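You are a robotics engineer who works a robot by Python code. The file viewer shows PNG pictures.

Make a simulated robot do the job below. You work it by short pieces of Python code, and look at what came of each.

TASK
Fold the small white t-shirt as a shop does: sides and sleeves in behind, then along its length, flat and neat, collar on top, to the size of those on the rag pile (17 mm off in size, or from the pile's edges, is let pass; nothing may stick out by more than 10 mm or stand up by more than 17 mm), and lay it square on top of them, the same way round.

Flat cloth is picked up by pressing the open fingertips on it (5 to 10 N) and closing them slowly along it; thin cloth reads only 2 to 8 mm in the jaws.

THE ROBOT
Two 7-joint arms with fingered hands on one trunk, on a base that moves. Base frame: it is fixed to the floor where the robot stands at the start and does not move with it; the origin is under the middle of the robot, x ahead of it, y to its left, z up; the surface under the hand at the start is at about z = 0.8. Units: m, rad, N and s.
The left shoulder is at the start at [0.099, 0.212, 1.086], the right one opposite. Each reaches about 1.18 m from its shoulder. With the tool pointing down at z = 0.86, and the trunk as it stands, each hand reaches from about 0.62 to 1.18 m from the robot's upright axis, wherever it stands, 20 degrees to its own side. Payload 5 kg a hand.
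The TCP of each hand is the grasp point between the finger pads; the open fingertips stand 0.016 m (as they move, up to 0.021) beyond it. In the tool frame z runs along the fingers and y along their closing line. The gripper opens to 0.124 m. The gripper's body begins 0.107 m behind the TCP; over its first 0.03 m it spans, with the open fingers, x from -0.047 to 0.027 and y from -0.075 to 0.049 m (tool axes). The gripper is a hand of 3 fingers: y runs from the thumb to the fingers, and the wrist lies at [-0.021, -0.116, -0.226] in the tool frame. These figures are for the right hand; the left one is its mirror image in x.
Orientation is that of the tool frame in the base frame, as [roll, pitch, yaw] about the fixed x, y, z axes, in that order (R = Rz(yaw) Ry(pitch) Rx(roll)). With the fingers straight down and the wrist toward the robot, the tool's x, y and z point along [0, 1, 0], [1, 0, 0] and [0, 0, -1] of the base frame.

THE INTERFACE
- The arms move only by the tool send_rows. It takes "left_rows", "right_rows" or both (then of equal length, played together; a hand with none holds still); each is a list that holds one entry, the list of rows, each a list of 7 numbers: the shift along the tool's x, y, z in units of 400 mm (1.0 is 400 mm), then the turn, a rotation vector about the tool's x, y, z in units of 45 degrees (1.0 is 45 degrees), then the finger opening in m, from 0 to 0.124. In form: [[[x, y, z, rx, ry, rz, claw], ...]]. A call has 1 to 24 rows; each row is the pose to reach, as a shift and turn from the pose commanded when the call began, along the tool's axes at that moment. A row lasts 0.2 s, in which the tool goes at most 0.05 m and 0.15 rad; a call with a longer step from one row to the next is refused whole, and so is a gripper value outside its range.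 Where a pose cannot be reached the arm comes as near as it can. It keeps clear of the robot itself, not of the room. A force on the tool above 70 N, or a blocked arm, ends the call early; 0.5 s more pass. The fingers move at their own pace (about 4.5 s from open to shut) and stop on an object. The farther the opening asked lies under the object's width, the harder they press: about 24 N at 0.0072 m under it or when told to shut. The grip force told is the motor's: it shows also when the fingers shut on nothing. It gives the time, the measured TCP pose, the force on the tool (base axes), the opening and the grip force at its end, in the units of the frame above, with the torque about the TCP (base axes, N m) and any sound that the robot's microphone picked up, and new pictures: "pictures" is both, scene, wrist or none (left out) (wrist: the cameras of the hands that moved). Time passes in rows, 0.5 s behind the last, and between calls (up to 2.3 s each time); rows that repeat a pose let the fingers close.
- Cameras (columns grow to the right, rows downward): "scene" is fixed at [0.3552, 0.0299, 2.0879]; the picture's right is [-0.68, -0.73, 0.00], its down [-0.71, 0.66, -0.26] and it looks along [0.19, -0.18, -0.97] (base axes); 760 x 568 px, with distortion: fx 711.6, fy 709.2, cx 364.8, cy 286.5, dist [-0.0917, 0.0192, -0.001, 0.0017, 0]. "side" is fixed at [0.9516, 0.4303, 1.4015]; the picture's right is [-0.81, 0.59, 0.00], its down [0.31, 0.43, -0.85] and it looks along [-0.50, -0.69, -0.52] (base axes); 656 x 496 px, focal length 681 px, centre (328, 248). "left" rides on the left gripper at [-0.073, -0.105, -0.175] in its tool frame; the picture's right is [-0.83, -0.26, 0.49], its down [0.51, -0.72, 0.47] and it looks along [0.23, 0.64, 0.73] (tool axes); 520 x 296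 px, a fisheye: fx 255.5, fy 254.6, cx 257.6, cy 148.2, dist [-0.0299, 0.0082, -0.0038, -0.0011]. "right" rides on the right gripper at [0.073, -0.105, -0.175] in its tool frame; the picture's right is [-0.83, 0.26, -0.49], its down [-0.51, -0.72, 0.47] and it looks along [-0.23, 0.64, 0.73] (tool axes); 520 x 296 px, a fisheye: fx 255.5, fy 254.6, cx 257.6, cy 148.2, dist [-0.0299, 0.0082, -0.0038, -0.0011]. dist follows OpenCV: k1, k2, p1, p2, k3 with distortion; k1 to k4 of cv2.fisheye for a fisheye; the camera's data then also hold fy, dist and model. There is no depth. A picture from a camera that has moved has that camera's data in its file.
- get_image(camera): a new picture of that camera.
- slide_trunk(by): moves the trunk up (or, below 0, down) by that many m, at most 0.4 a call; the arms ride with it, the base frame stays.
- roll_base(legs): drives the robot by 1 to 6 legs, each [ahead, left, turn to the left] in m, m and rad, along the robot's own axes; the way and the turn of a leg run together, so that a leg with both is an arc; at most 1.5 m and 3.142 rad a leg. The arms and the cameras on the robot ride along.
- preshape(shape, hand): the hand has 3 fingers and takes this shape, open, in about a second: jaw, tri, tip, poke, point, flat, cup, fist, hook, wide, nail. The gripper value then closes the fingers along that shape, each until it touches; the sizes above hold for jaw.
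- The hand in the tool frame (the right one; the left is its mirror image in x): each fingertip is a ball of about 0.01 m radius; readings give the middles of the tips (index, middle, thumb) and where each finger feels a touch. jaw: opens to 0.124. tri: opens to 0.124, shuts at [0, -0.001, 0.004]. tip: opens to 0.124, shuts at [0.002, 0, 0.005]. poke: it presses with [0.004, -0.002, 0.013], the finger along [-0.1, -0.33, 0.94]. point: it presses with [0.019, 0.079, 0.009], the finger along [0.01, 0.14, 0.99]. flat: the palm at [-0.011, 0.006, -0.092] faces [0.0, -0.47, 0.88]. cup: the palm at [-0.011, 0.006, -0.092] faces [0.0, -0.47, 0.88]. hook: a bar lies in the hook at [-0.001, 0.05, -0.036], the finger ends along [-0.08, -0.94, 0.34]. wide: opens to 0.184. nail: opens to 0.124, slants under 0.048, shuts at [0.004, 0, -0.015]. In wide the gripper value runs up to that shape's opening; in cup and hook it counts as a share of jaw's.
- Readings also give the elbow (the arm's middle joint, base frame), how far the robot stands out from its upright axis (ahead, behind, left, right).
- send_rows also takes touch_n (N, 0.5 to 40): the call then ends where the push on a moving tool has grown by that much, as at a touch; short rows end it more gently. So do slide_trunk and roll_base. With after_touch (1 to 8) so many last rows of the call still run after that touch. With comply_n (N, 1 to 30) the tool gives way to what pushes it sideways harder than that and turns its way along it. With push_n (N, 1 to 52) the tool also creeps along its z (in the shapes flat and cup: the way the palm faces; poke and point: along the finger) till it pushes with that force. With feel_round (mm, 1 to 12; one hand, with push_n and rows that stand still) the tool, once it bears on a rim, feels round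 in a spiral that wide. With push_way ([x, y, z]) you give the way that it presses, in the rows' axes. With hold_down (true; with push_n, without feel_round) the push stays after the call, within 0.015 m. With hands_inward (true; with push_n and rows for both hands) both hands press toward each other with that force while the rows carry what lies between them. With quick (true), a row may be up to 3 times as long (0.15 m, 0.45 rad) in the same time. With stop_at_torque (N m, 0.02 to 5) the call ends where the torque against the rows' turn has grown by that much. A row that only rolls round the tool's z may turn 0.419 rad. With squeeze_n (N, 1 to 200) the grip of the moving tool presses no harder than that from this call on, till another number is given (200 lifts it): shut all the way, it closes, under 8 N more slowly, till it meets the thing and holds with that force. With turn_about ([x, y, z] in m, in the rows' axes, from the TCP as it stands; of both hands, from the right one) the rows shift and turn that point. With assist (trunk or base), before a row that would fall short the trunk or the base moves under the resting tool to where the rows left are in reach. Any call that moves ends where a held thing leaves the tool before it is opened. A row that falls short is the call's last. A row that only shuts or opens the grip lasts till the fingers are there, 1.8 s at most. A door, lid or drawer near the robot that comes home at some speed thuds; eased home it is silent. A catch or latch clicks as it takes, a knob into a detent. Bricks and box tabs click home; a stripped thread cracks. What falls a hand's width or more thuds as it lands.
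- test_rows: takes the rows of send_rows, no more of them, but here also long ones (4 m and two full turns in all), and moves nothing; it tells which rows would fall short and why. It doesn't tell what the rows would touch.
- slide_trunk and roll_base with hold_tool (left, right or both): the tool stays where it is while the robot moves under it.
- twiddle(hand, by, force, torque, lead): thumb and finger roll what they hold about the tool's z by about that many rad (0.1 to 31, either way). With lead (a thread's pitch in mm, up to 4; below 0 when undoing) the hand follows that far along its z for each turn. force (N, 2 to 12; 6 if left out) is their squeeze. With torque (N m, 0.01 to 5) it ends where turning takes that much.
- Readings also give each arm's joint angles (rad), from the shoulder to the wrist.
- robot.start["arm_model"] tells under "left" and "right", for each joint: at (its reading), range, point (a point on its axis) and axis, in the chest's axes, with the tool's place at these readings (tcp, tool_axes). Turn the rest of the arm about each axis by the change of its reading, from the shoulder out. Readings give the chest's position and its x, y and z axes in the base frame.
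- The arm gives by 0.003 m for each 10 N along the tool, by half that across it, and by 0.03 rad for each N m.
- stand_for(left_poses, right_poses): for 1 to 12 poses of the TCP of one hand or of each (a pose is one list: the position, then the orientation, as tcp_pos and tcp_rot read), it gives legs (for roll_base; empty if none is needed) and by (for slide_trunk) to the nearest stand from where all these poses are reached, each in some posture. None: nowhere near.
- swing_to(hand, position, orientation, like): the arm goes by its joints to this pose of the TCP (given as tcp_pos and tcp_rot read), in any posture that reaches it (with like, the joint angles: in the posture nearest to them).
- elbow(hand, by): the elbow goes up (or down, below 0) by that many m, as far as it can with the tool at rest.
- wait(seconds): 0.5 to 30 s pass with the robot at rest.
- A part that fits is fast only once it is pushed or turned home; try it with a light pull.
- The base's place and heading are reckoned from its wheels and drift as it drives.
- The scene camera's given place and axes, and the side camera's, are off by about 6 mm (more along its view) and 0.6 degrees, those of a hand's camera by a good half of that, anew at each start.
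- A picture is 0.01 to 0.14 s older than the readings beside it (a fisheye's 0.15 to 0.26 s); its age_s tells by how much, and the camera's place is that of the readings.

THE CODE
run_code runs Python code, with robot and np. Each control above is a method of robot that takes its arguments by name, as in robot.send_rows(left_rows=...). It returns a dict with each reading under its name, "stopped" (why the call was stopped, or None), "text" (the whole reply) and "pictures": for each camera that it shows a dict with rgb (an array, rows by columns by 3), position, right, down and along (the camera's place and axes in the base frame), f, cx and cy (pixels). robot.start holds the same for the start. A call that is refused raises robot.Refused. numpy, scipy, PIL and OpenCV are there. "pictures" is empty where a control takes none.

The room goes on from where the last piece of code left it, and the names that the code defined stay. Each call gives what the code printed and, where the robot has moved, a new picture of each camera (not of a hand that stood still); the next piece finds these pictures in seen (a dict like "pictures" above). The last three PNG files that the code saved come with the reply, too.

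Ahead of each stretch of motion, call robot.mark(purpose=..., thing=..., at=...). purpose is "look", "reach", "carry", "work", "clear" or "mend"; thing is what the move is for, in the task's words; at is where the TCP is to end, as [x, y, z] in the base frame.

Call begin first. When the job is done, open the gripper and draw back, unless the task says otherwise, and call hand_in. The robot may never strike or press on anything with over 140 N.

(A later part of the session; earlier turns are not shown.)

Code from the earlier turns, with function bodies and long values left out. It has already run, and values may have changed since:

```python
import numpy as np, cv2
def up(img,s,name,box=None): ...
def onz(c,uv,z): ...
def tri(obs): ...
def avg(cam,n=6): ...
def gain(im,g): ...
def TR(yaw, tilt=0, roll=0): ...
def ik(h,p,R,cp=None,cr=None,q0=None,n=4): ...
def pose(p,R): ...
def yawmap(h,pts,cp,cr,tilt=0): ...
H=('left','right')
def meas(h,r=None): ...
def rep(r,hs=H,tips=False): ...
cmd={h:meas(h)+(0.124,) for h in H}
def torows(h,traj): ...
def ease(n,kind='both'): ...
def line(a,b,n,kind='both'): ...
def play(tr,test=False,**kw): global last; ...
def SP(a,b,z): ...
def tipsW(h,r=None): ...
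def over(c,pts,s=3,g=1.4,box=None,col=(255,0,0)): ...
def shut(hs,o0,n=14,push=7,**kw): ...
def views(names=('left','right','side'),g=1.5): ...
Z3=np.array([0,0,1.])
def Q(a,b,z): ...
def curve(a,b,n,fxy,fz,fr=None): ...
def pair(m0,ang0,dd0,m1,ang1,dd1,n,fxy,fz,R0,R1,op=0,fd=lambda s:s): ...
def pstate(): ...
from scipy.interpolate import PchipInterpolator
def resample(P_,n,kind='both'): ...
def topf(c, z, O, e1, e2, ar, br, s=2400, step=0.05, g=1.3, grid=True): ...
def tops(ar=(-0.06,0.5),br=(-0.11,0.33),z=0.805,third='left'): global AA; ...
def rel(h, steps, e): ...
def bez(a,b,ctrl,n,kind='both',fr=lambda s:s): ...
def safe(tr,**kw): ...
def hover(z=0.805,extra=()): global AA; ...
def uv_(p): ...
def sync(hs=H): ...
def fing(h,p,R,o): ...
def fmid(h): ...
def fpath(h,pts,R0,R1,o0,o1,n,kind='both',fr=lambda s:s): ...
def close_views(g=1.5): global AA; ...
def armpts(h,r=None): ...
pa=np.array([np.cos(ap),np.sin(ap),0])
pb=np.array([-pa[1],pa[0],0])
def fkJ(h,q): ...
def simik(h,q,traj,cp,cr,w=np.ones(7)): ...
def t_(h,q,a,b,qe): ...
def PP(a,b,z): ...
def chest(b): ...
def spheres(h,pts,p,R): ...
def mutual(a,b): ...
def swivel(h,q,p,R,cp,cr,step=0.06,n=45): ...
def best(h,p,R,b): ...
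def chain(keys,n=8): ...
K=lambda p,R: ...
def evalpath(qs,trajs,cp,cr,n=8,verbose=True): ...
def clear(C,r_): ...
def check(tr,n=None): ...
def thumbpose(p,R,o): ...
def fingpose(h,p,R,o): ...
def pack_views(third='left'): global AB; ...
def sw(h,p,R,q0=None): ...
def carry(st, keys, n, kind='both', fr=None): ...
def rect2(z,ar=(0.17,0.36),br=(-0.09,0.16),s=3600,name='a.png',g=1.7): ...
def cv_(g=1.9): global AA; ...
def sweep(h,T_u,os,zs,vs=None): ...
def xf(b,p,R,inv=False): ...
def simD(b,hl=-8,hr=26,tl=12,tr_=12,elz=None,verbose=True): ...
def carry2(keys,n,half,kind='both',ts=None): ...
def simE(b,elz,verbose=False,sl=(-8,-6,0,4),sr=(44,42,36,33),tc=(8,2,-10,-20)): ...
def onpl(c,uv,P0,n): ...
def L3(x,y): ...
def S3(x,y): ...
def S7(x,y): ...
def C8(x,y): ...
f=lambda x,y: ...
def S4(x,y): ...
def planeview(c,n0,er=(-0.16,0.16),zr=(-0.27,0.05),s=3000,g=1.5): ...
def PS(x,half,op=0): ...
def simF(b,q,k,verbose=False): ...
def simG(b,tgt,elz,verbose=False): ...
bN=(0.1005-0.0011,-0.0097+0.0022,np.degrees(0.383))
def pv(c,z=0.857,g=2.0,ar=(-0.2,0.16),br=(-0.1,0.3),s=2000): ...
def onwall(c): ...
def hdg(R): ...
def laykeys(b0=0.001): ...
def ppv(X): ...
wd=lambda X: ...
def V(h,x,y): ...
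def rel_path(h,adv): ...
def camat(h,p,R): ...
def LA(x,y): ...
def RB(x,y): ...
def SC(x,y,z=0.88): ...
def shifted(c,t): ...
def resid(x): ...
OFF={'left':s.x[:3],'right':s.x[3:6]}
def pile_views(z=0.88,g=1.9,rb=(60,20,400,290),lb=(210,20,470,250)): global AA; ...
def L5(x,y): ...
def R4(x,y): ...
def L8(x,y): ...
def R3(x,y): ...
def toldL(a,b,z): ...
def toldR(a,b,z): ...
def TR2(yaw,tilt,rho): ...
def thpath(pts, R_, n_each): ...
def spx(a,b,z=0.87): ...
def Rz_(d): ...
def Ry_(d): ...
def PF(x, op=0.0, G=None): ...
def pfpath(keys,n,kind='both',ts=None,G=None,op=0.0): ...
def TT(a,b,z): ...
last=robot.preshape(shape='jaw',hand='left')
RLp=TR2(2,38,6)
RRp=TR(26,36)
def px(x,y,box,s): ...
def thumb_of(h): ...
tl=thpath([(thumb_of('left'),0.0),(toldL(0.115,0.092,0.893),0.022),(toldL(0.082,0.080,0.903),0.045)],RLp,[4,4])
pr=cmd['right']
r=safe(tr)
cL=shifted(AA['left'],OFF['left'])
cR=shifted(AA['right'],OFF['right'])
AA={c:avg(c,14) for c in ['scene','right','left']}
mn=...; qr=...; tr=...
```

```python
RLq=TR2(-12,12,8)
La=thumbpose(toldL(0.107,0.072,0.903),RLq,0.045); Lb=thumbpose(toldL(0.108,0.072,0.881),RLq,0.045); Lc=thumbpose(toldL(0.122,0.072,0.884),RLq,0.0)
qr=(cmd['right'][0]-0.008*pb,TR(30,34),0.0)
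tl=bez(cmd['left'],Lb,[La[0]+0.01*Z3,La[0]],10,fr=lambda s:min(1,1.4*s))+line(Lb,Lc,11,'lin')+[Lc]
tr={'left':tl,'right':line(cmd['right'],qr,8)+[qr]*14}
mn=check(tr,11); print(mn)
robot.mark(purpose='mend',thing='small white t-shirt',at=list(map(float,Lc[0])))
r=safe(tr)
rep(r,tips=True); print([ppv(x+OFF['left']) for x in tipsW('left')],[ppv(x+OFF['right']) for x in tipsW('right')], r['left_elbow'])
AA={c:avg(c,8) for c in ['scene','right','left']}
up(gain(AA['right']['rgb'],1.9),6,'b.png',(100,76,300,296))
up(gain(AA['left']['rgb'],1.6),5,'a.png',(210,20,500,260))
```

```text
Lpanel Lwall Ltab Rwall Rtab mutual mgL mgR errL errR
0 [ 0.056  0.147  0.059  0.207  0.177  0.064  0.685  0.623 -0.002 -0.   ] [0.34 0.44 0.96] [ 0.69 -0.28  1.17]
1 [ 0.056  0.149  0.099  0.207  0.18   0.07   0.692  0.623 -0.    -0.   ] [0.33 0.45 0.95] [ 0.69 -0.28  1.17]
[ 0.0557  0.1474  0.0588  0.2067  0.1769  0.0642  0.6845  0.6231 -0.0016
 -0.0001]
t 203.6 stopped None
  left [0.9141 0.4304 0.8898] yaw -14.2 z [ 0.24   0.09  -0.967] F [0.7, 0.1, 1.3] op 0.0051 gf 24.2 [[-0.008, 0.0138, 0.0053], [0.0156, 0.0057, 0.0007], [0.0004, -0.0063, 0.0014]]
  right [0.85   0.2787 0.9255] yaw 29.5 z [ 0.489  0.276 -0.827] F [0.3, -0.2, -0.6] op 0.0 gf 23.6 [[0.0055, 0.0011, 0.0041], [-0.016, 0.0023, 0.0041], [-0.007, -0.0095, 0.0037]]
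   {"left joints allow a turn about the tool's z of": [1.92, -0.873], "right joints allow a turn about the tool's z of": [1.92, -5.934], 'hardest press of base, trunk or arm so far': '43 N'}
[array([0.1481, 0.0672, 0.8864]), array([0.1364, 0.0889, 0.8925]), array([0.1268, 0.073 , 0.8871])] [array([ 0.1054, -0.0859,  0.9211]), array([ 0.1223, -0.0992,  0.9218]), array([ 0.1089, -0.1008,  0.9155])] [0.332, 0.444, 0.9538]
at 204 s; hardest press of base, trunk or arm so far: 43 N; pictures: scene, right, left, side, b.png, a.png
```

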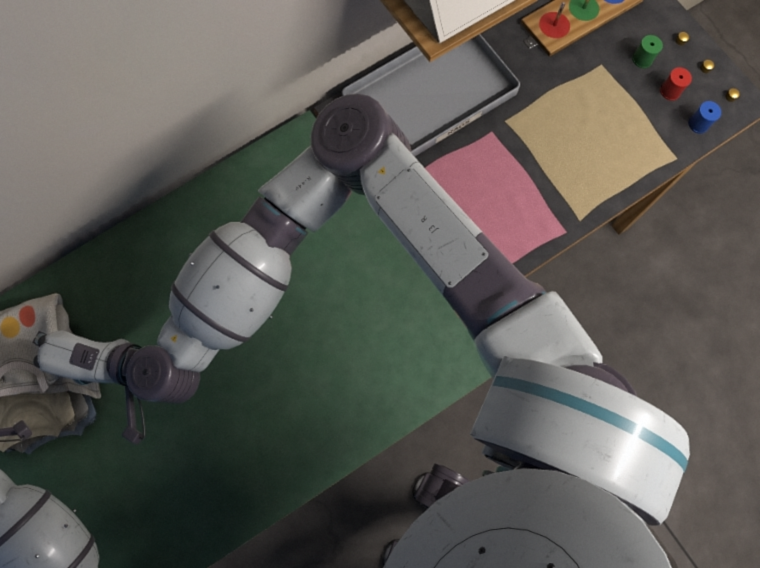

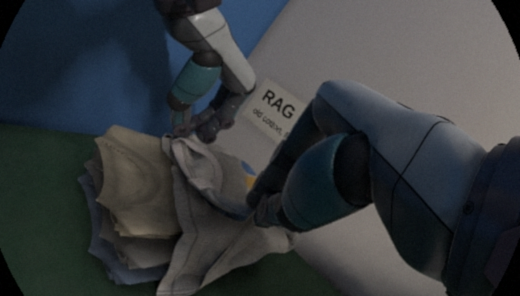

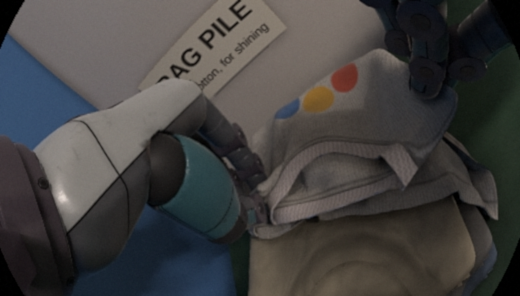

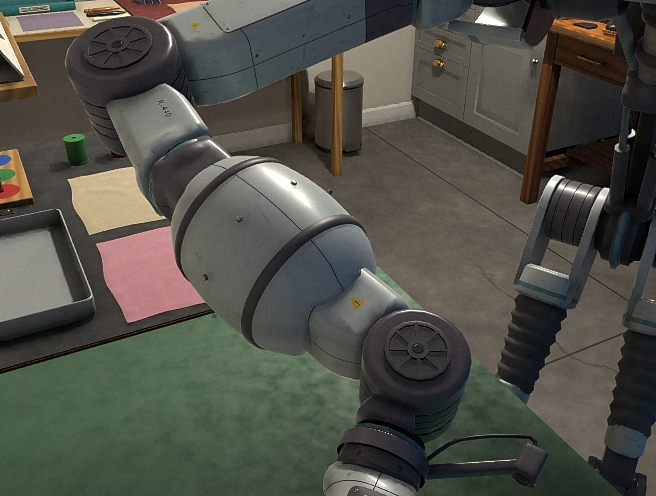

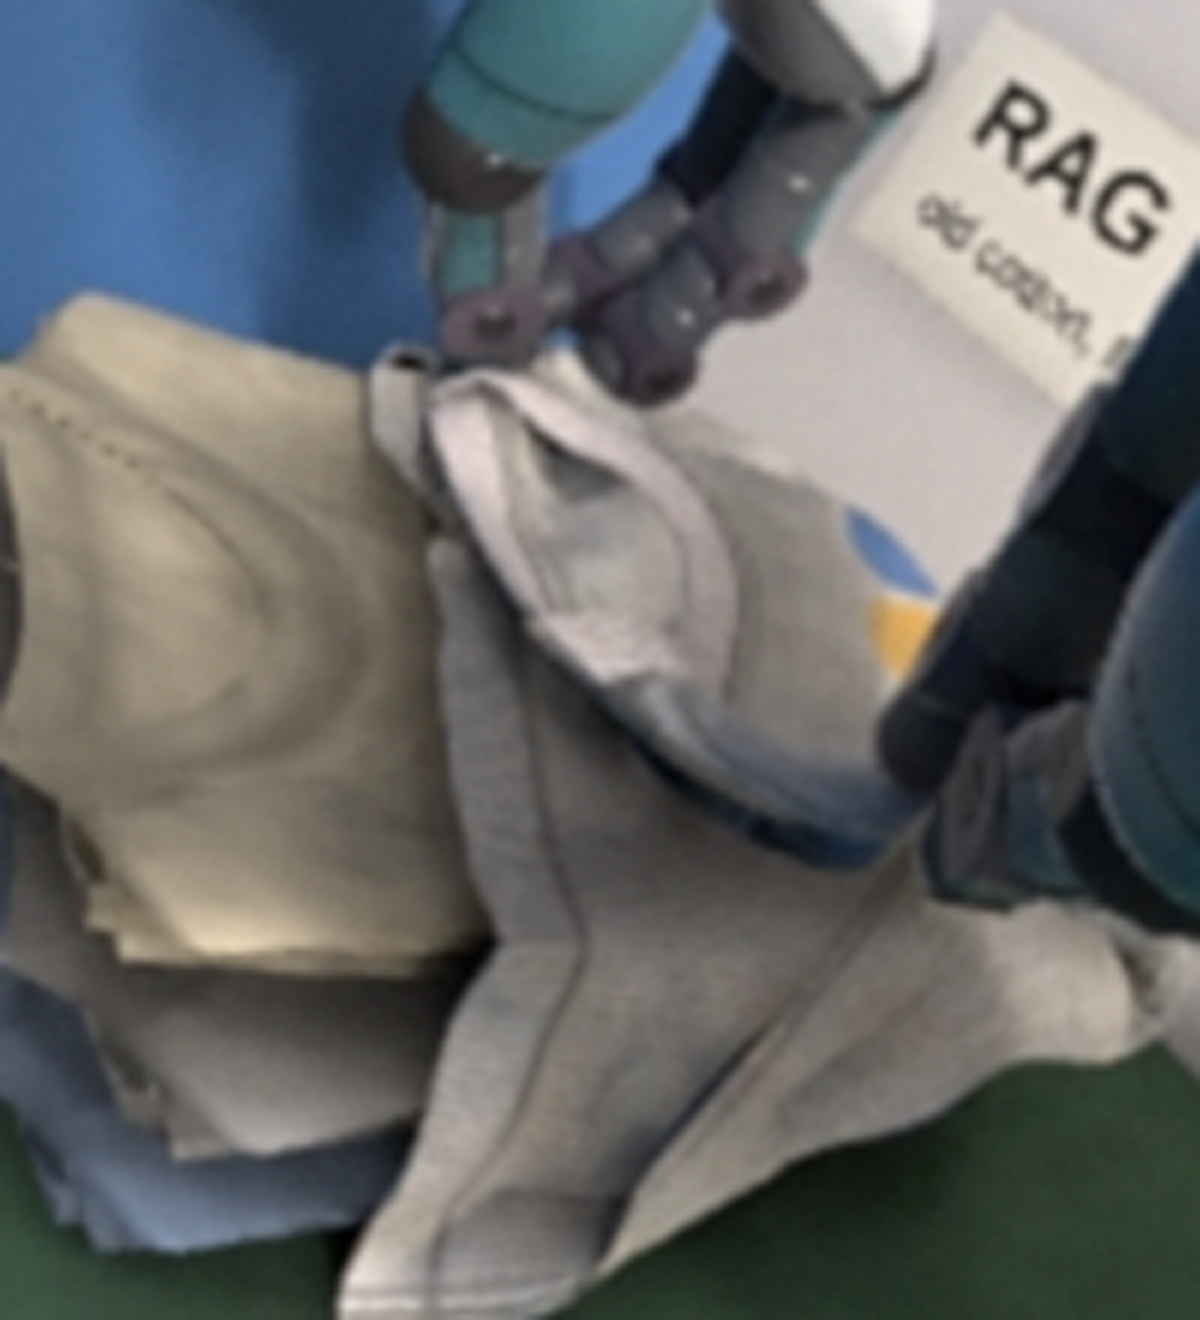

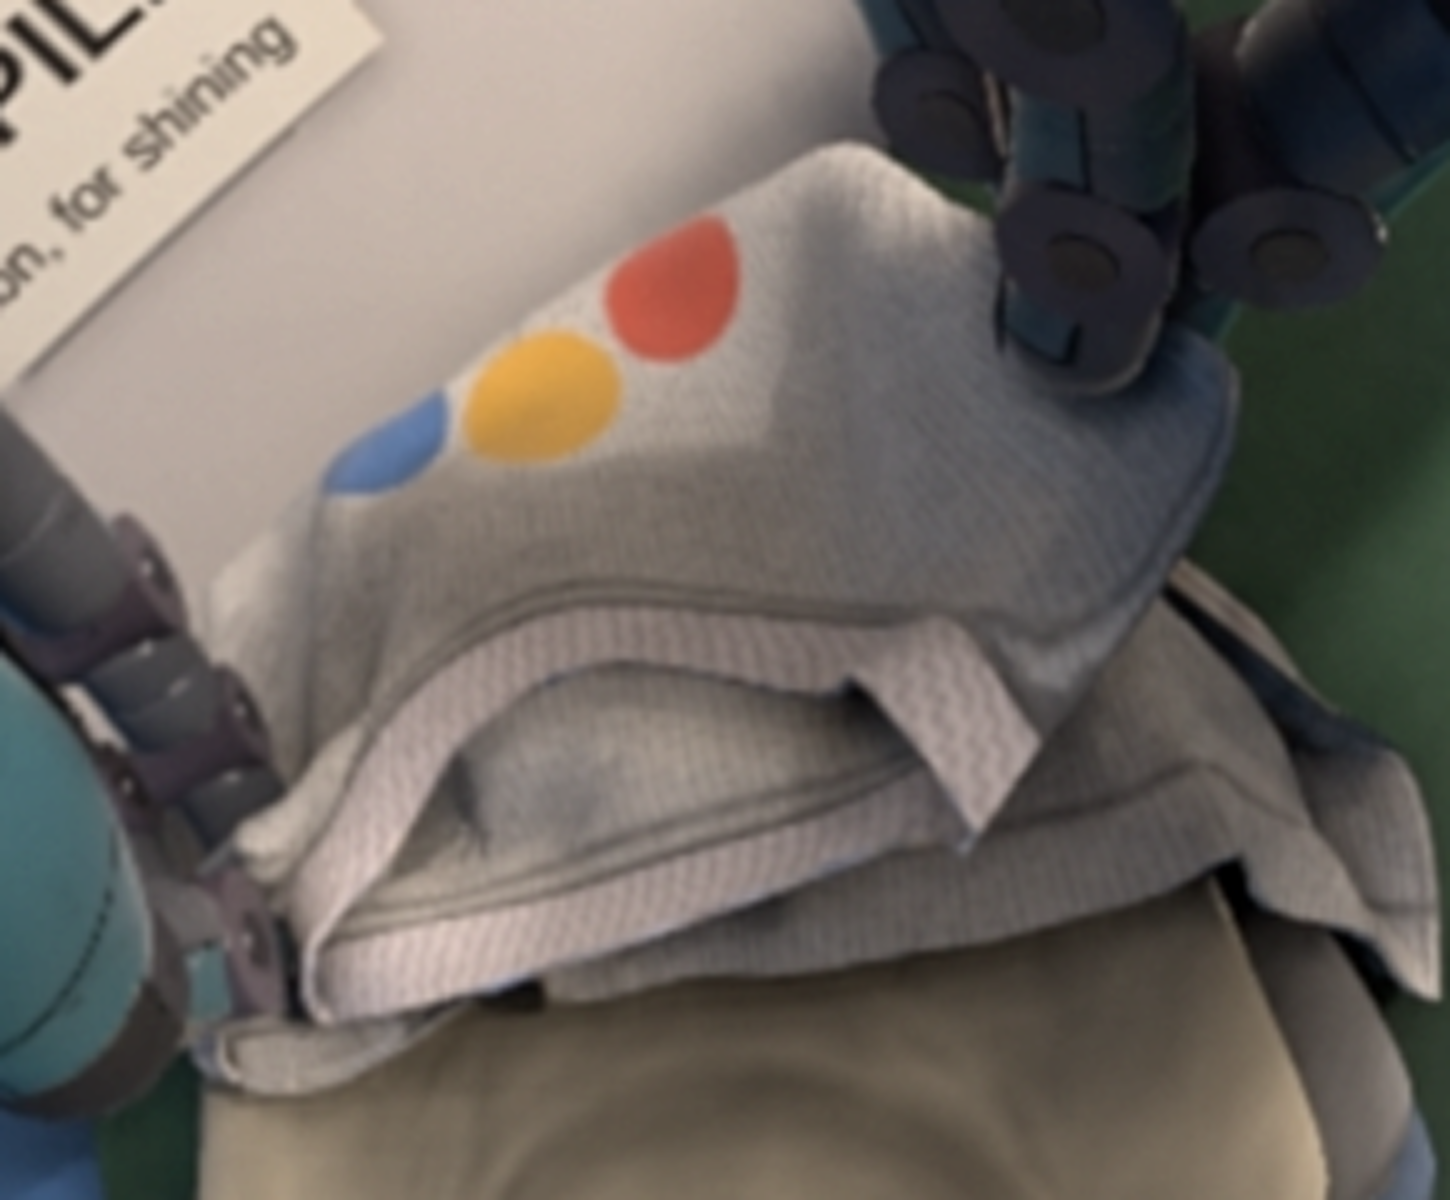

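```python
def PG(x,op=0.0):
    # Mx,My,Mz, heading, half, dz(left-right), left(yaw,tilt,rho), right(yaw,tilt,rho)
    e=Rz_(x[3])[:,1]*x[4]+Z3*x[5]/2; M=np.array(x[:3])
    return {'left':(M+e,TR2(x[3]+x[6],x[7],x[8]),op),'right':(M-e,TR2(x[3]+x[9],x[10],x[11]),op)}
def gk(M,th,half,L,R_,dz=0): return list(M)+[th,half,dz]+list(L)+list(R_)
def gpath(keys,n,kind='both',ts=None,op=0.0):
    Kk=np.array(keys,float)
    X=PchipInterpolator(np.linspace(0,1,len(Kk)) if ts is None else ts,Kk)(ease(n,kind))
    S_=[PG(x,op) for x in X]; return {h:[s[h] for s in S_] for h in H}
def gnow(L,R_):
    d=cmd['left'][0]-cmd['right'][0]; th=np.degrees(np.arctan2(-d[0],d[1]))
    return gk((cmd['left'][0]+cmd['right'][0])/2,th,np.hypot(d[0],d[1])/2,(L[0]-th,L[1],L[2]),(R_[0]-th,R_[1],R_[2]),d[2])
G0=gnow((-12,12,8),(30,34,0)); print(np.round(G0,3))
G1=gk(PP(0.16,-0.02,1.03),-19,0.081,(5,14,4),(40,24,8))
G2=gk(PP(0.16,-0.07,1.16),-8,0.081,(-5,18,0),(30,20,12))
G3=gk((0.775,0.20,1.27),14,0.081,(-14,26,-4),(20,22,12))
ta=gpath([G0,G1],10); tb=gpath([G1,G2,G3],18)
cp=np.array(last['chest position']); cr=np.array(last['chest axes']).T
q0={h:last[h+'_joint angles'] for h in H}
q1,rw=evalpath(q0,ta,cp,cr,n=5); q2,_=evalpath(q1,tb,cp,cr,n=3)
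assert rw[:,0].min()>0.04 and rw[:,5].min()>0.03
robot.mark(purpose='mend',thing='small white t-shirt',at=list(map(float,ta['left'][-1][0])))
r=safe(ta)
rep(r,tips=True)
AA={c:avg(c,6) for c in ['scene','right','left']}
up(gain(AA['right']['rgb'],1.9),3,'b.png')
up(gain(AA['left']['rgb'],1.7),3,'a.png')
```

```text
[  0.882   0.355   0.907 -22.077   0.081  -0.037  10.077  12.      8.
  52.077  34.      0.   ]
   Lpanel Lwall Ltab Rwall Rtab mutual mgL mgR errL errR
0 [ 0.057  0.14   0.102  0.181  0.188  0.075  0.679  0.604 -0.    -0.001] [0.36 0.45 0.98] [ 0.7  -0.29  1.21]
1 [ 0.056  0.123  0.115  0.155  0.254  0.087  0.654  0.604 -0.    -0.001] [0.39 0.45 1.01] [ 0.7  -0.3   1.24]
   Lpanel Lwall Ltab Rwall Rtab mutual mgL mgR errL errR
0 [ 0.056  0.124  0.135  0.15   0.307  0.087  0.652  0.597 -0.    -0.   ] [0.4  0.45 1.02] [ 0.7  -0.31  1.26]
1 [ 0.058  0.128  0.145  0.146  0.347  0.088  0.648  0.571 -0.    -0.001] [0.41 0.45 1.03] [ 0.69 -0.33  1.28]
2 [ 0.066  0.139  0.153  0.144  0.397  0.092  0.593  0.542 -0.    -0.001] [0.41 0.45 1.04] [ 0.68 -0.36  1.3 ]
3 [ 0.082  0.16   0.152  0.145  0.423  0.097  0.504  0.475 -0.001 -0.001] [0.41 0.45 1.04] [ 0.66 -0.4   1.32]
4 [ 0.096  0.209  0.143  0.17   0.431  0.101  0.38   0.378 -0.002 -0.001] [0.4  0.45 1.03] [ 0.64 -0.43  1.34]
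5 [ 0.1    0.268  0.14   0.205  0.436  0.105  0.267  0.307 -0.002 -0.001] [0.4  0.44 1.02] [ 0.62 -0.46  1.34]
t 206.1 stopped None
  left [0.9431 0.405  1.0308] yaw -15.4 z [ 0.257  0.01  -0.966] F [0.3, 0.3, 0.2] op 0.0005 gf 24.3 [[-0.0059, 0.0137, 0.0057], [0.015, 0.0044, 0.001], [0.0011, -0.0055, 0.0016]]
  right [0.8883 0.2517 1.029 ] yaw 17.2 z [ 0.34   0.264 -0.903] F [0.0, -0.6, -0.8] op 0.0 gf 24.0 [[0.0055, 0.0011, 0.0041], [-0.016, 0.0023, 0.0041], [-0.007, -0.0095, 0.0037]]
   {"left joints allow a turn about the tool's z of": [1.745, -1.047], "right joints allow a turn about the tool's z of": [1.745, -1.222], 'hardest press of base, trunk or arm so far': '43 N'}
at 206 s; hardest press of base, trunk or arm so far: 43 N; pictures: scene, right, left, side, b.png, a.png
```

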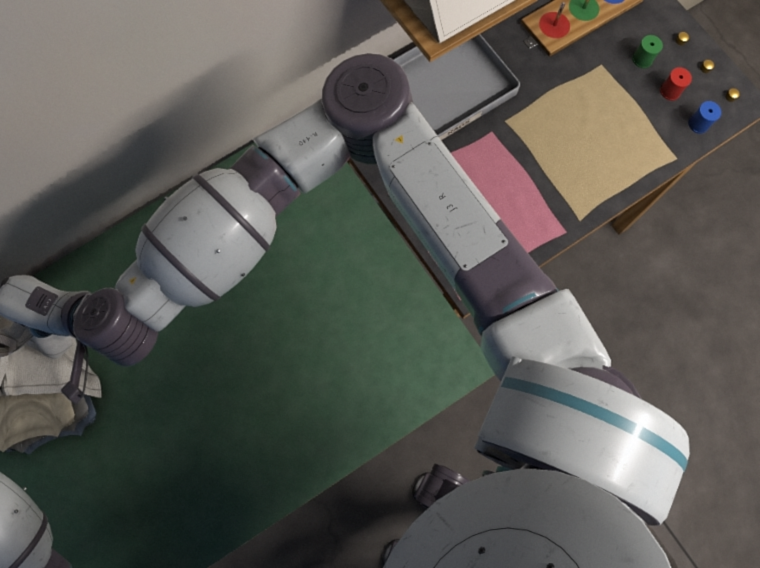

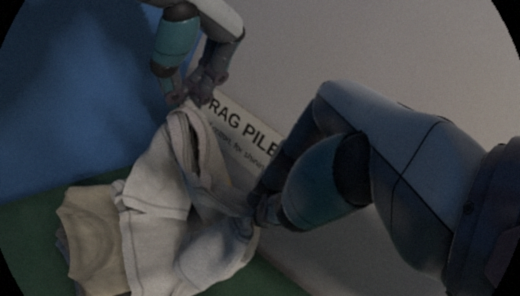

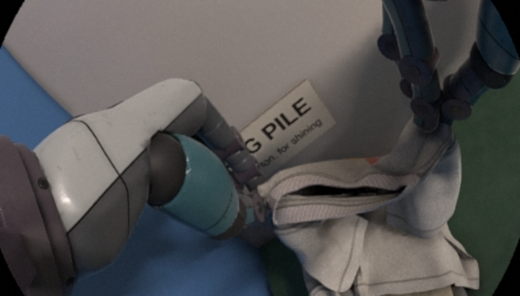

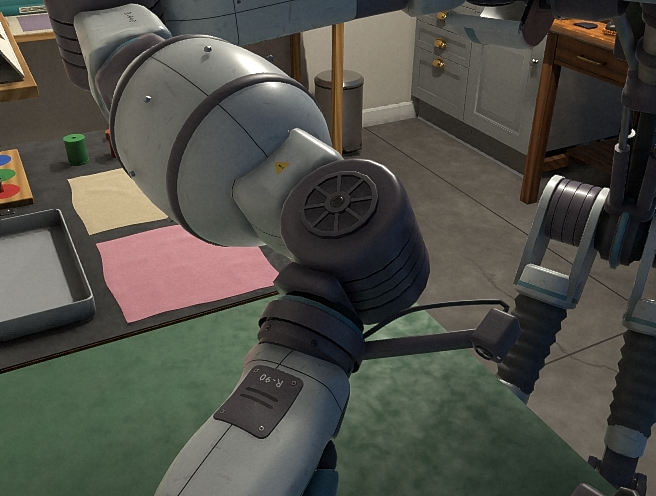

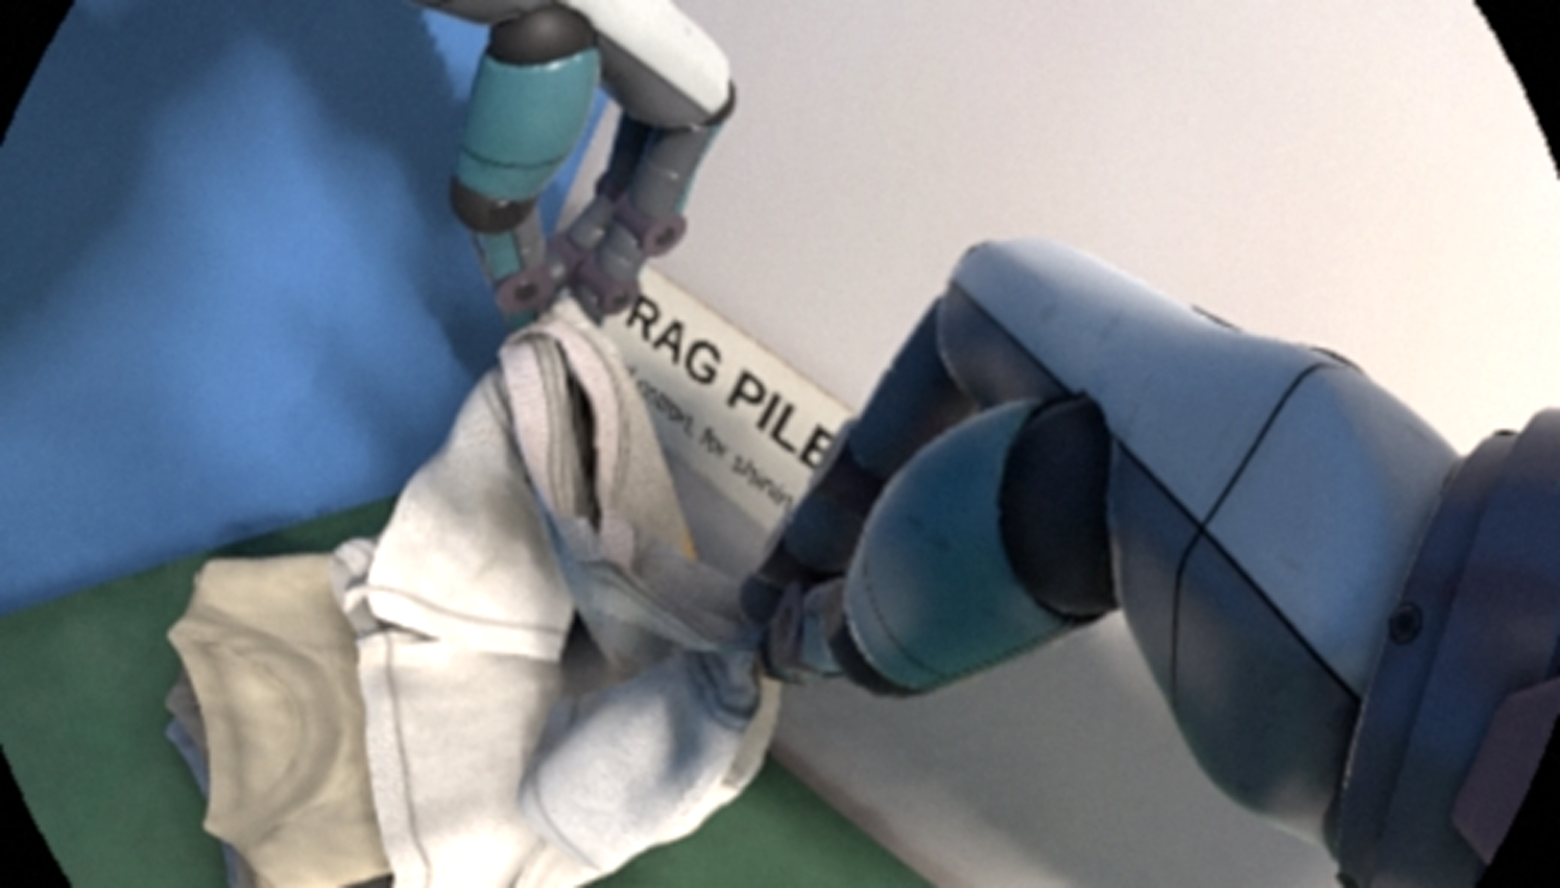

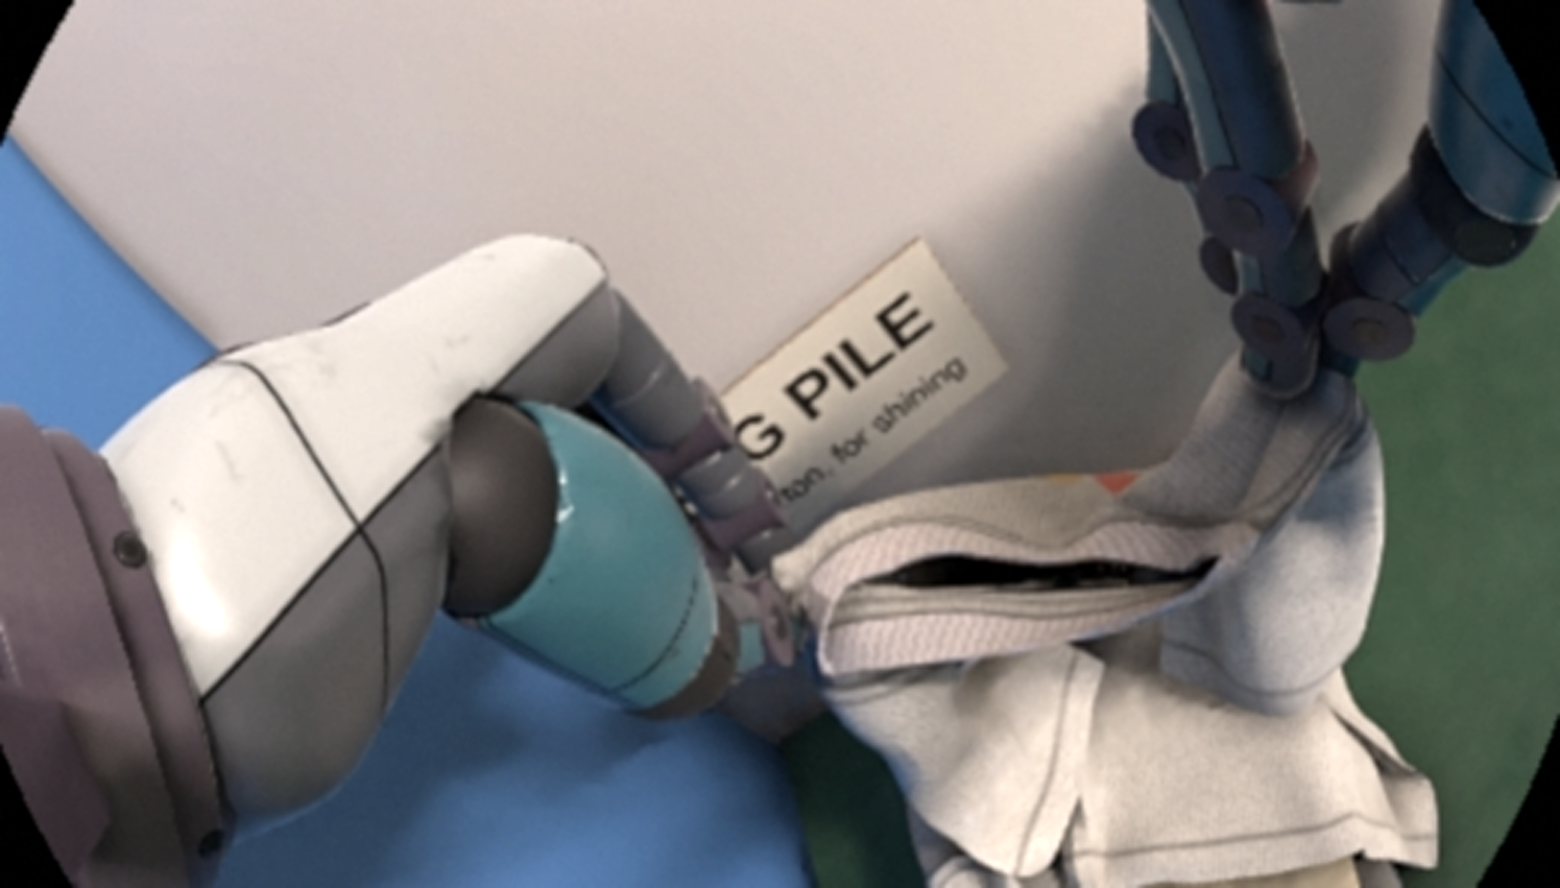

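```python
sS=avg('scene',3); sD=avg('side',3)
up(gain(sS['rgb'],1.4),4,'a.png',(330,0,600,150)); up(gain(sD['rgb'],1.4),4,'b.png',(0,0,160,220))
print(tri([(sS,(434,58)),(sD,(36,93))]))
for z in (1.0,1.1,1.2,1.3): print(z,onz(sS,(434,58),z),onz(sS,(382,0),z),onz(sS,(530,0),z))
print(last['right_elbow'])
```

```text
(array([ 0.7526, -0.4858,  1.107 ]), [array([-0.7, -2.4]), array([3.1, 1.2])])
1.0 [ 0.7916 -0.5395  1.    ] [ 0.9418 -0.5557  1.    ] [ 0.7612 -0.7539  1.    ]
1.1 [ 0.7515 -0.4871  1.1   ] [ 0.8879 -0.5019  1.1   ] [ 0.7239 -0.6819  1.1   ]
1.2 [ 0.7114 -0.4348  1.2   ] [ 0.834 -0.448  1.2  ] [ 0.6866 -0.6098  1.2   ]
1.3 [ 0.6713 -0.3825  1.3   ] [ 0.78   -0.3942  1.3   ] [ 0.6493 -0.5378  1.3   ]
[0.6971, -0.2981, 1.2331]
at 206 s; hardest press of base, trunk or arm so far: 43 N; pictures: a.png, b.png
```

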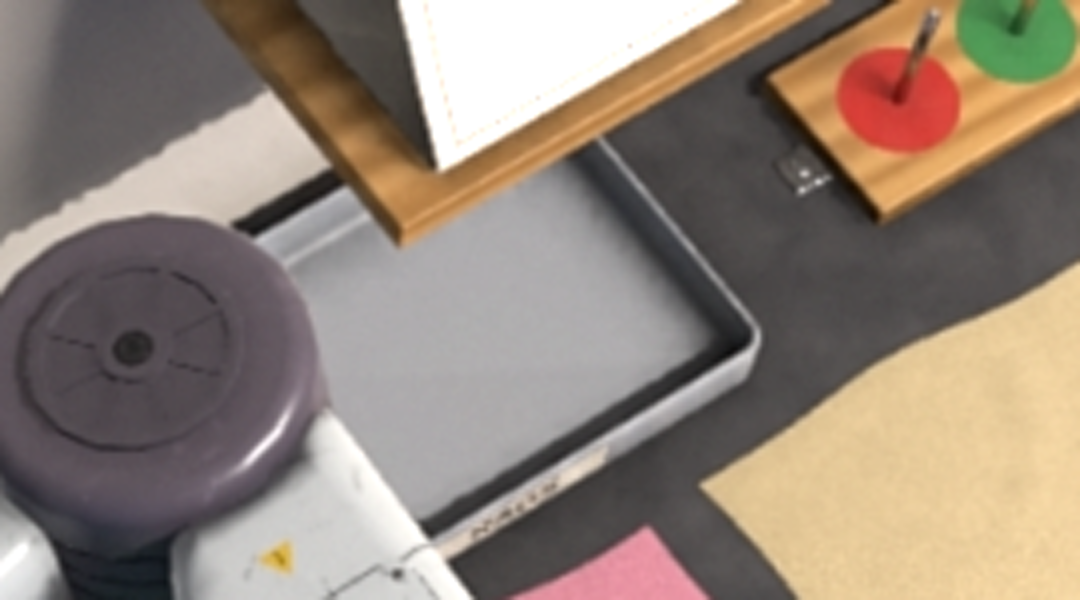

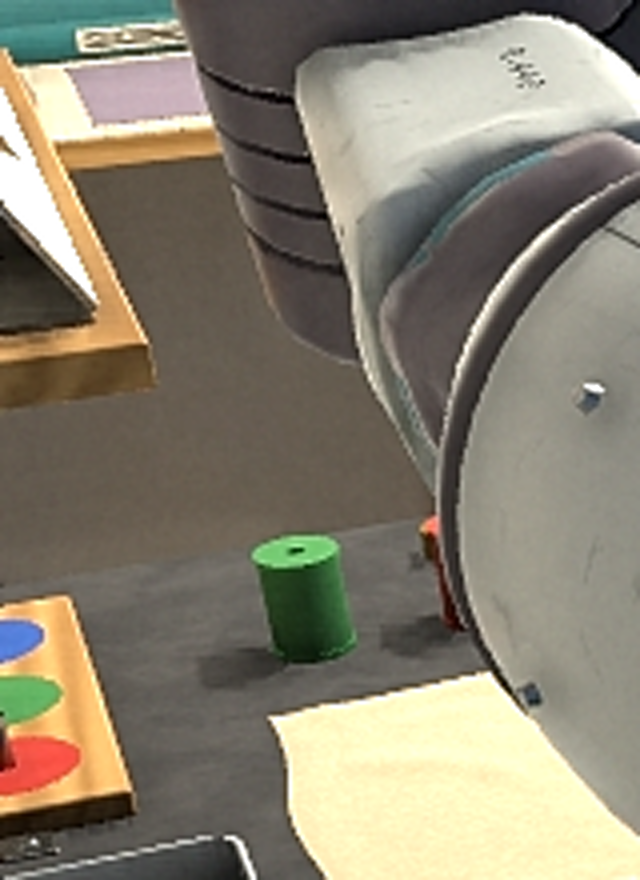

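```python
robot.mark(purpose='mend',thing='small white t-shirt',at=list(map(float,tb['left'][-1][0])))
r=safe(tb)
rep(r,tips=True); print(r['left_elbow'],r['right_elbow'],r['chest position'])
AA={c:avg(c,6) for c in ['scene','right','left']}
up(gain(AA['right']['rgb'],1.9),3,'b.png')
up(gain(AA['left']['rgb'],1.7),3,'a.png')
```

```text
t 211.1 stopped None
  left [0.754  0.2775 1.2698] yaw 1.5 z [ 0.439 -0.062 -0.896] F [0.2, 0.8, 0.1] op 0.0005 gf 23.6 [[-0.0059, 0.0137, 0.0057], [0.015, 0.0045, 0.0021], [0.0022, -0.0058, 0.0014]]
  right [0.7916 0.1204 1.269 ] yaw 28.8 z [ 0.205  0.366 -0.908] F [0.4, -0.2, -0.7] op 0.0 gf 24.0 [[0.0055, 0.0011, 0.0041], [-0.016, 0.0023, 0.0041], [-0.007, -0.0095, 0.0037]]
   {"left joints allow a turn about the tool's z of": [3.84, -0.524], "right joints allow a turn about the tool's z of": [1.92, -3.84], 'hardest press of base, trunk or arm so far': '43 N'}
[0.404, 0.4429, 1.0229] [0.62, -0.464, 1.3399] [0.1389, 0.0051, 1.2924]
at 212 s; hardest press of base, trunk or arm so far: 43 N; pictures: scene, right, left, side, b.png, a.png
```

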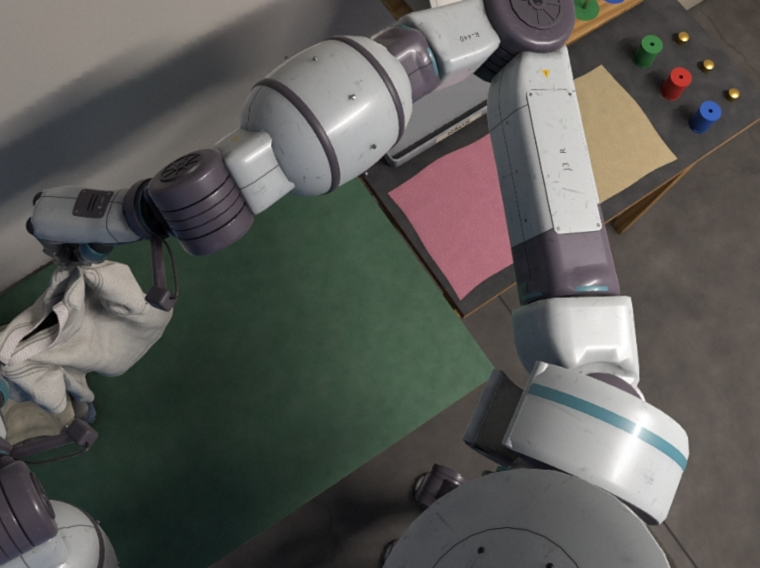

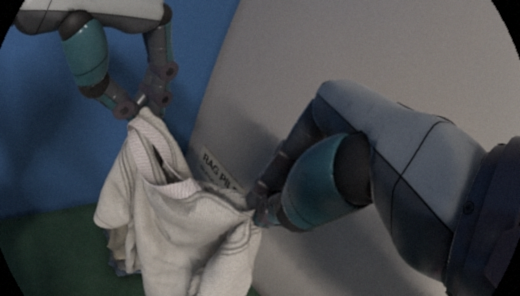

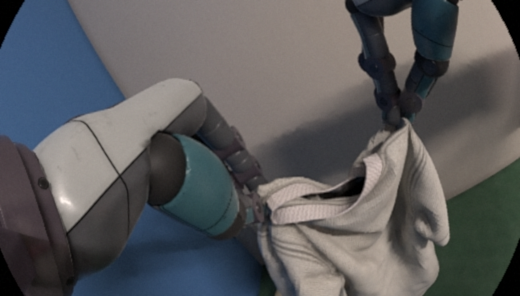

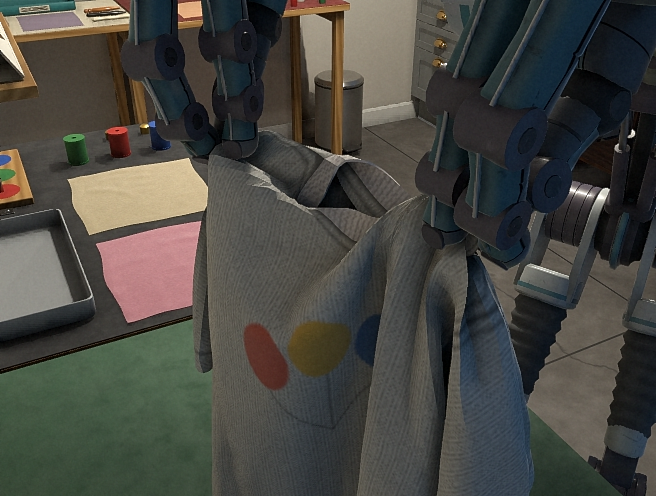

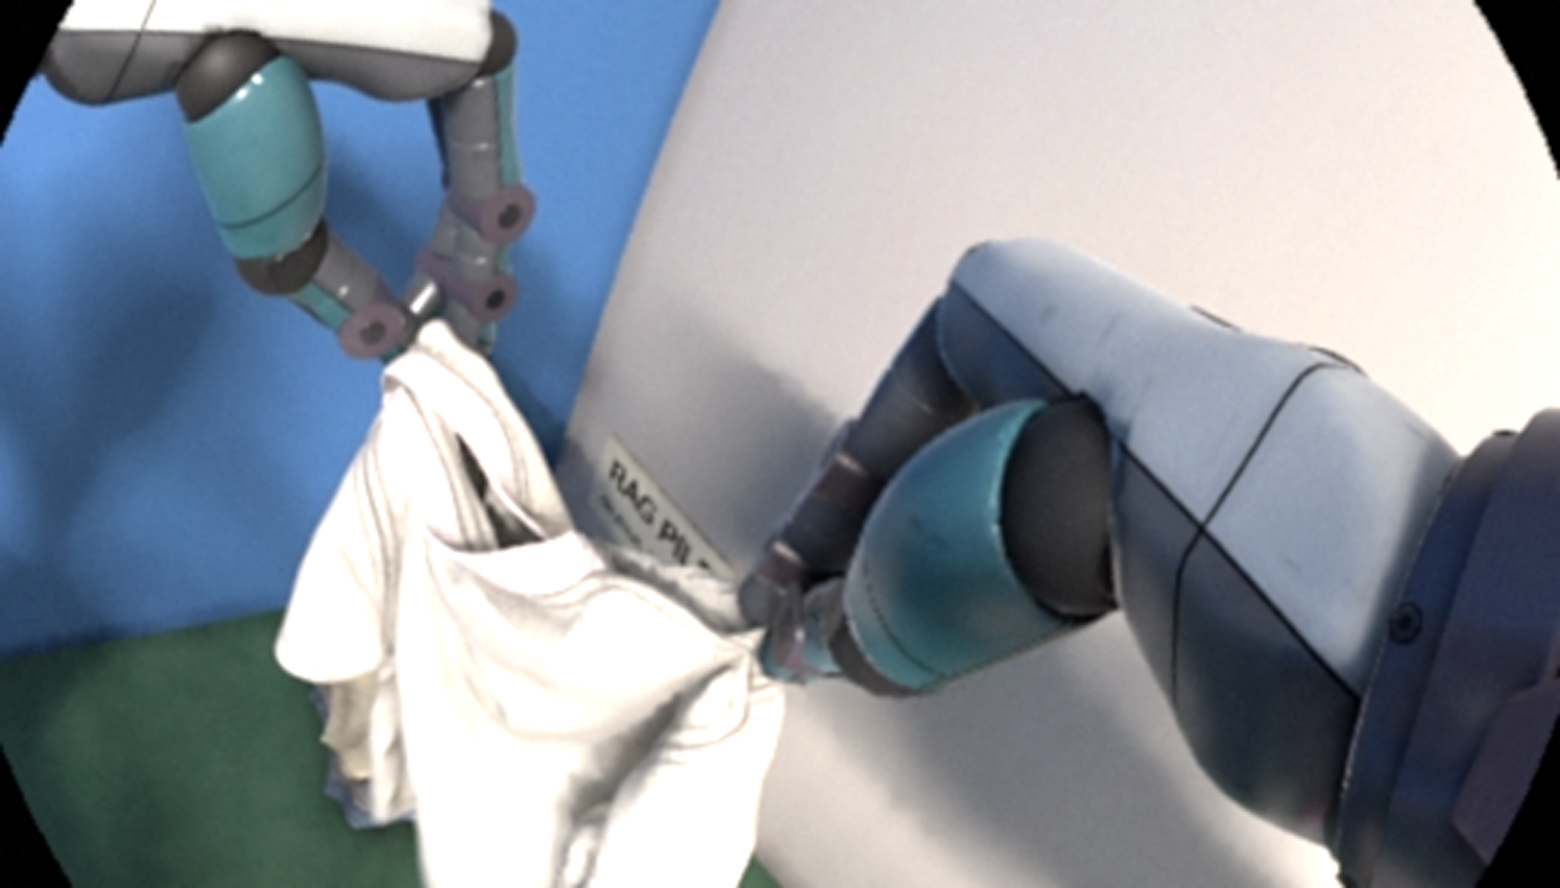

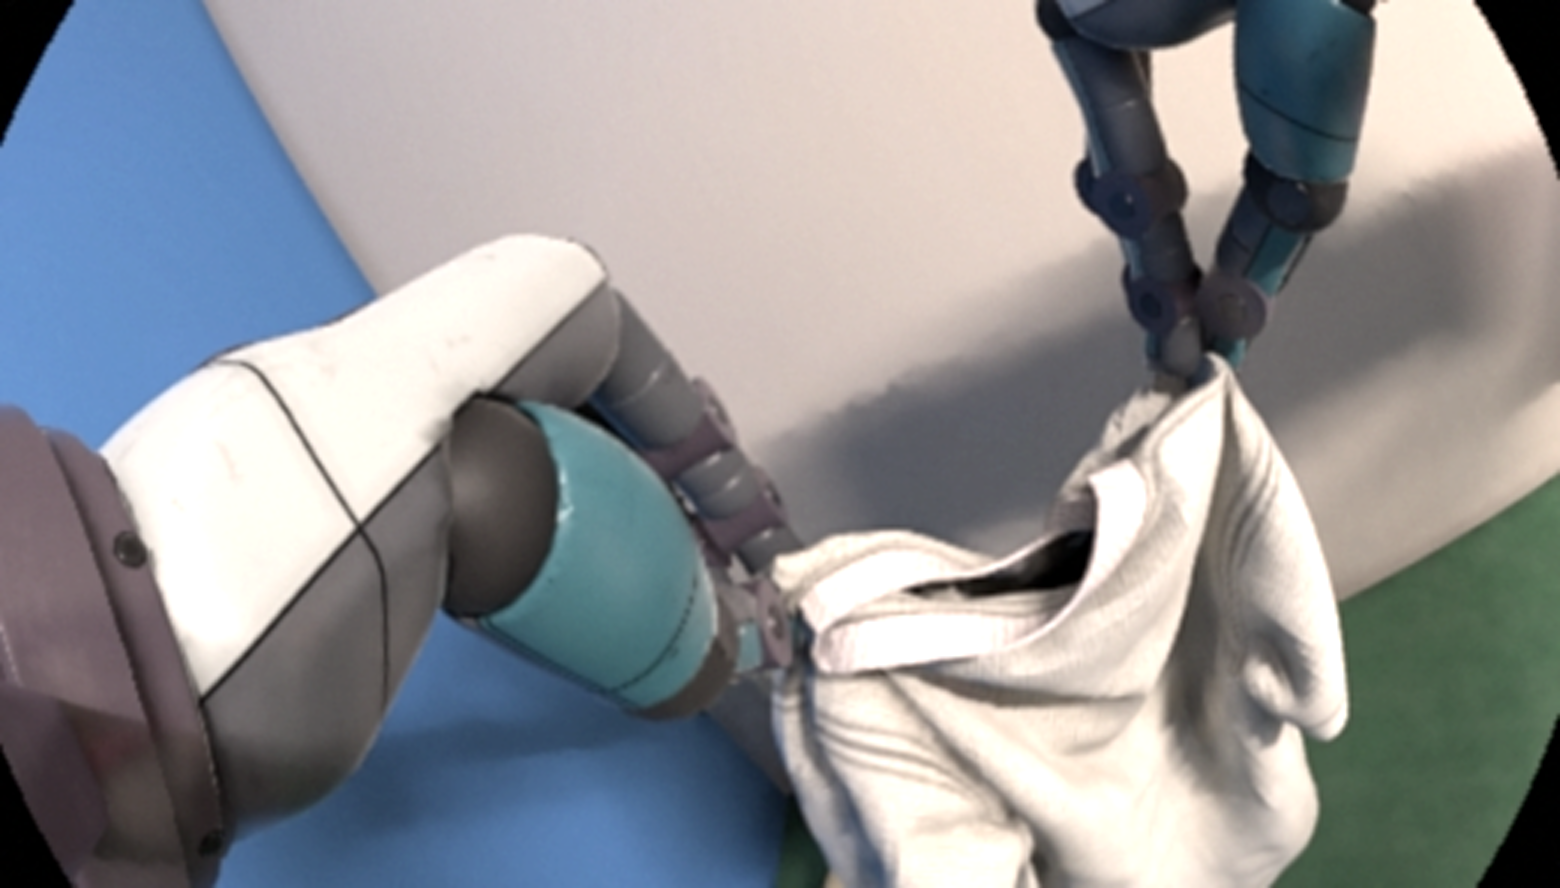

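```python
print(ppv(cmd['left'][0]),last['robot x, y, heading'])
sS=AA['scene']
for uv in [(497,372),(400,437),(300,505),(215,563)]: print(onz(sS,uv,0.801))
ua=Rz_(-8.8)[:,0]; ub=Rz_(-8.8)[:,1]; TO=np.array([0.365,-0.03,0])
b0=np.array(last['robot x, y, heading']); B1=TO-0.66*ua; b1=np.array([B1[0],B1[1],np.radians(-8.8)])
cp=np.array(last['chest position']); cr=np.array(last['chest axes']).T
Tb=Rz_(np.degrees(b1[2]-b0[2])); mv=lambda p: Tb@(np.array(p)-[b0[0],b0[1],0])+[b1[0],b1[1],0]
cp1=mv(cp); cr1=Tb@cr
H0=gk(mv(G3[:3]),G3[3]+np.degrees(b1[2]-b0[2]),0.081,G3[6:9],G3[9:12]); print(np.round(H0,3))
H1=gk(TT(-0.035,-0.012,1.22),-8.8,0.086,(-14,24,-4),(20,20,12))
H2=gk(TT(-0.02,-0.012,1.04),-8.8,0.087,(-14,16,-4),(20,14,12))
H3=gk(TT(0.16,-0.012,0.91),-8.8,0.087,(-14,4,-4),(20,4,10))
H4=gk(TT(0.375,-0.012,0.822),-8.8,0.087,(-14,-4,-4),(20,-4,8))
lay=gpath([H0,H1,H2,H3,H4],32)
q3,_=evalpath({h:last[h+'_joint angles'] for h in H},lay,cp1,cr1,n=4); print(q3)
th=b1[2]-b0[2]; d=Rz_(-np.degrees(b0[2]))[:2,:2]@(b1[:2]-b0[:2])
V_=np.array([[np.sin(th),-(1-np.cos(th))],[1-np.cos(th),np.sin(th)]])/th
leg=list(np.linalg.solve(V_,d))+[th]; print(d,leg, bN)
```

```text
[ 0.0258 -0.1218  1.27  ] [0.1006, -0.0098, 0.382]
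[ 0.3261 -0.2712  0.801 ]
[ 0.3618 -0.0614  0.801 ]
[0.3947 0.148  0.801 ]
[0.4207 0.3223 0.801 ]
[  0.4    -0.093   1.27  -16.687   0.081   0.    -14.     26.     -4.
  20.     22.     12.   ]
   Lpanel Lwall Ltab Rwall Rtab mutual mgL mgR errL errR
0 [ 0.254  0.585  0.222  0.599  0.536  0.108  0.166  0.238 -0.    -0.   ] [0.2  0.32 1.01] [-0.08 -0.59  1.34]
1 [ 0.236  0.632  0.223  0.634  0.512  0.112  0.091  0.173 -0.    -0.   ] [0.18 0.34 0.99] [-0.08 -0.59  1.33]
2 [ 0.219  0.661  0.228  0.653  0.445  0.115  0.094  0.158 -0.001 -0.001] [0.13 0.37 0.94] [-0.08 -0.59  1.3 ]
3 [ 0.2    0.643  0.261  0.638  0.324  0.112  0.108  0.165 -0.001 -0.002] [0.05 0.4  0.89] [-0.07 -0.59  1.26]
4 [ 0.199  0.543  0.216  0.539  0.239  0.102  0.225  0.273 -0.001 -0.001] [0.07 0.38 0.9 ] [-0.   -0.55  1.24]
5 [ 0.226  0.415  0.154  0.409  0.18   0.092  0.547  0.677 -0.    -0.   ] [0.13 0.33 0.94] [ 0.08 -0.48  1.23]
6 [ 0.268  0.306  0.141  0.301  0.139  0.083  0.556  0.794 -0.    -0.   ] [0.19 0.27 1.  ] [ 0.15 -0.39  1.19]
7 [ 0.323  0.226  0.117  0.221  0.115  0.078  0.291  0.192 -0.001 -0.01 ] [0.25 0.18 1.13] [ 0.2  -0.2   1.16]
{'left': array([ 1.5757, -0.0109, -0.4606,  0.3254,  0.5557, -0.9039, -0.12  ]), 'right': array([ 1.7081,  0.0755, -1.5255,  0.2271,  1.8016, -0.7957, -0.3146])}
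[-0.3298  0.2195] [np.float64(-0.38063300681688456), np.float64(0.12594056227390665), np.float64(-0.535588974175501)] (0.0994, -0.0075, np.float64(21.94428355351053))
at 212 s; hardest press of base, trunk or arm so far: 43 N; pictures: none, as the robot has not moved
```

```python
print(robot.start['chest position'],robot.start['chest axes'],robot.start['left_joint angles'],robot.start['right_joint angles'])
cpS=np.array(robot.start['chest position']); crS=np.array(robot.start['chest axes']).T
cpN=Rz_(-np.degrees(b0[2]))@(cp-[b0[0],b0[1],0]); crN=Rz_(-np.degrees(b0[2]))@cr
print(cpN,crN)
```

```text
[0.0828, -0.0, 1.0979] [[0.8073, 0.0, -0.5901], [0.0, 1.0, 0.0], [0.5901, 0.0, 0.8073]] [1.772, 0.735, -0.607, 2.197, 0.988, -2.018, 0.955] [0.702, 1.927, 0.382, 2.175, 1.693, -1.225, 0.754]
[ 0.0411 -0.0005  1.2924] [[ 0.9209  0.0026  0.3899]
 [-0.0024  1.     -0.0009]
 [-0.3899 -0.0001  0.9209]]
at 212 s; hardest press of base, trunk or arm so far: 43 N; pictures: none, as the robot has not moved
```

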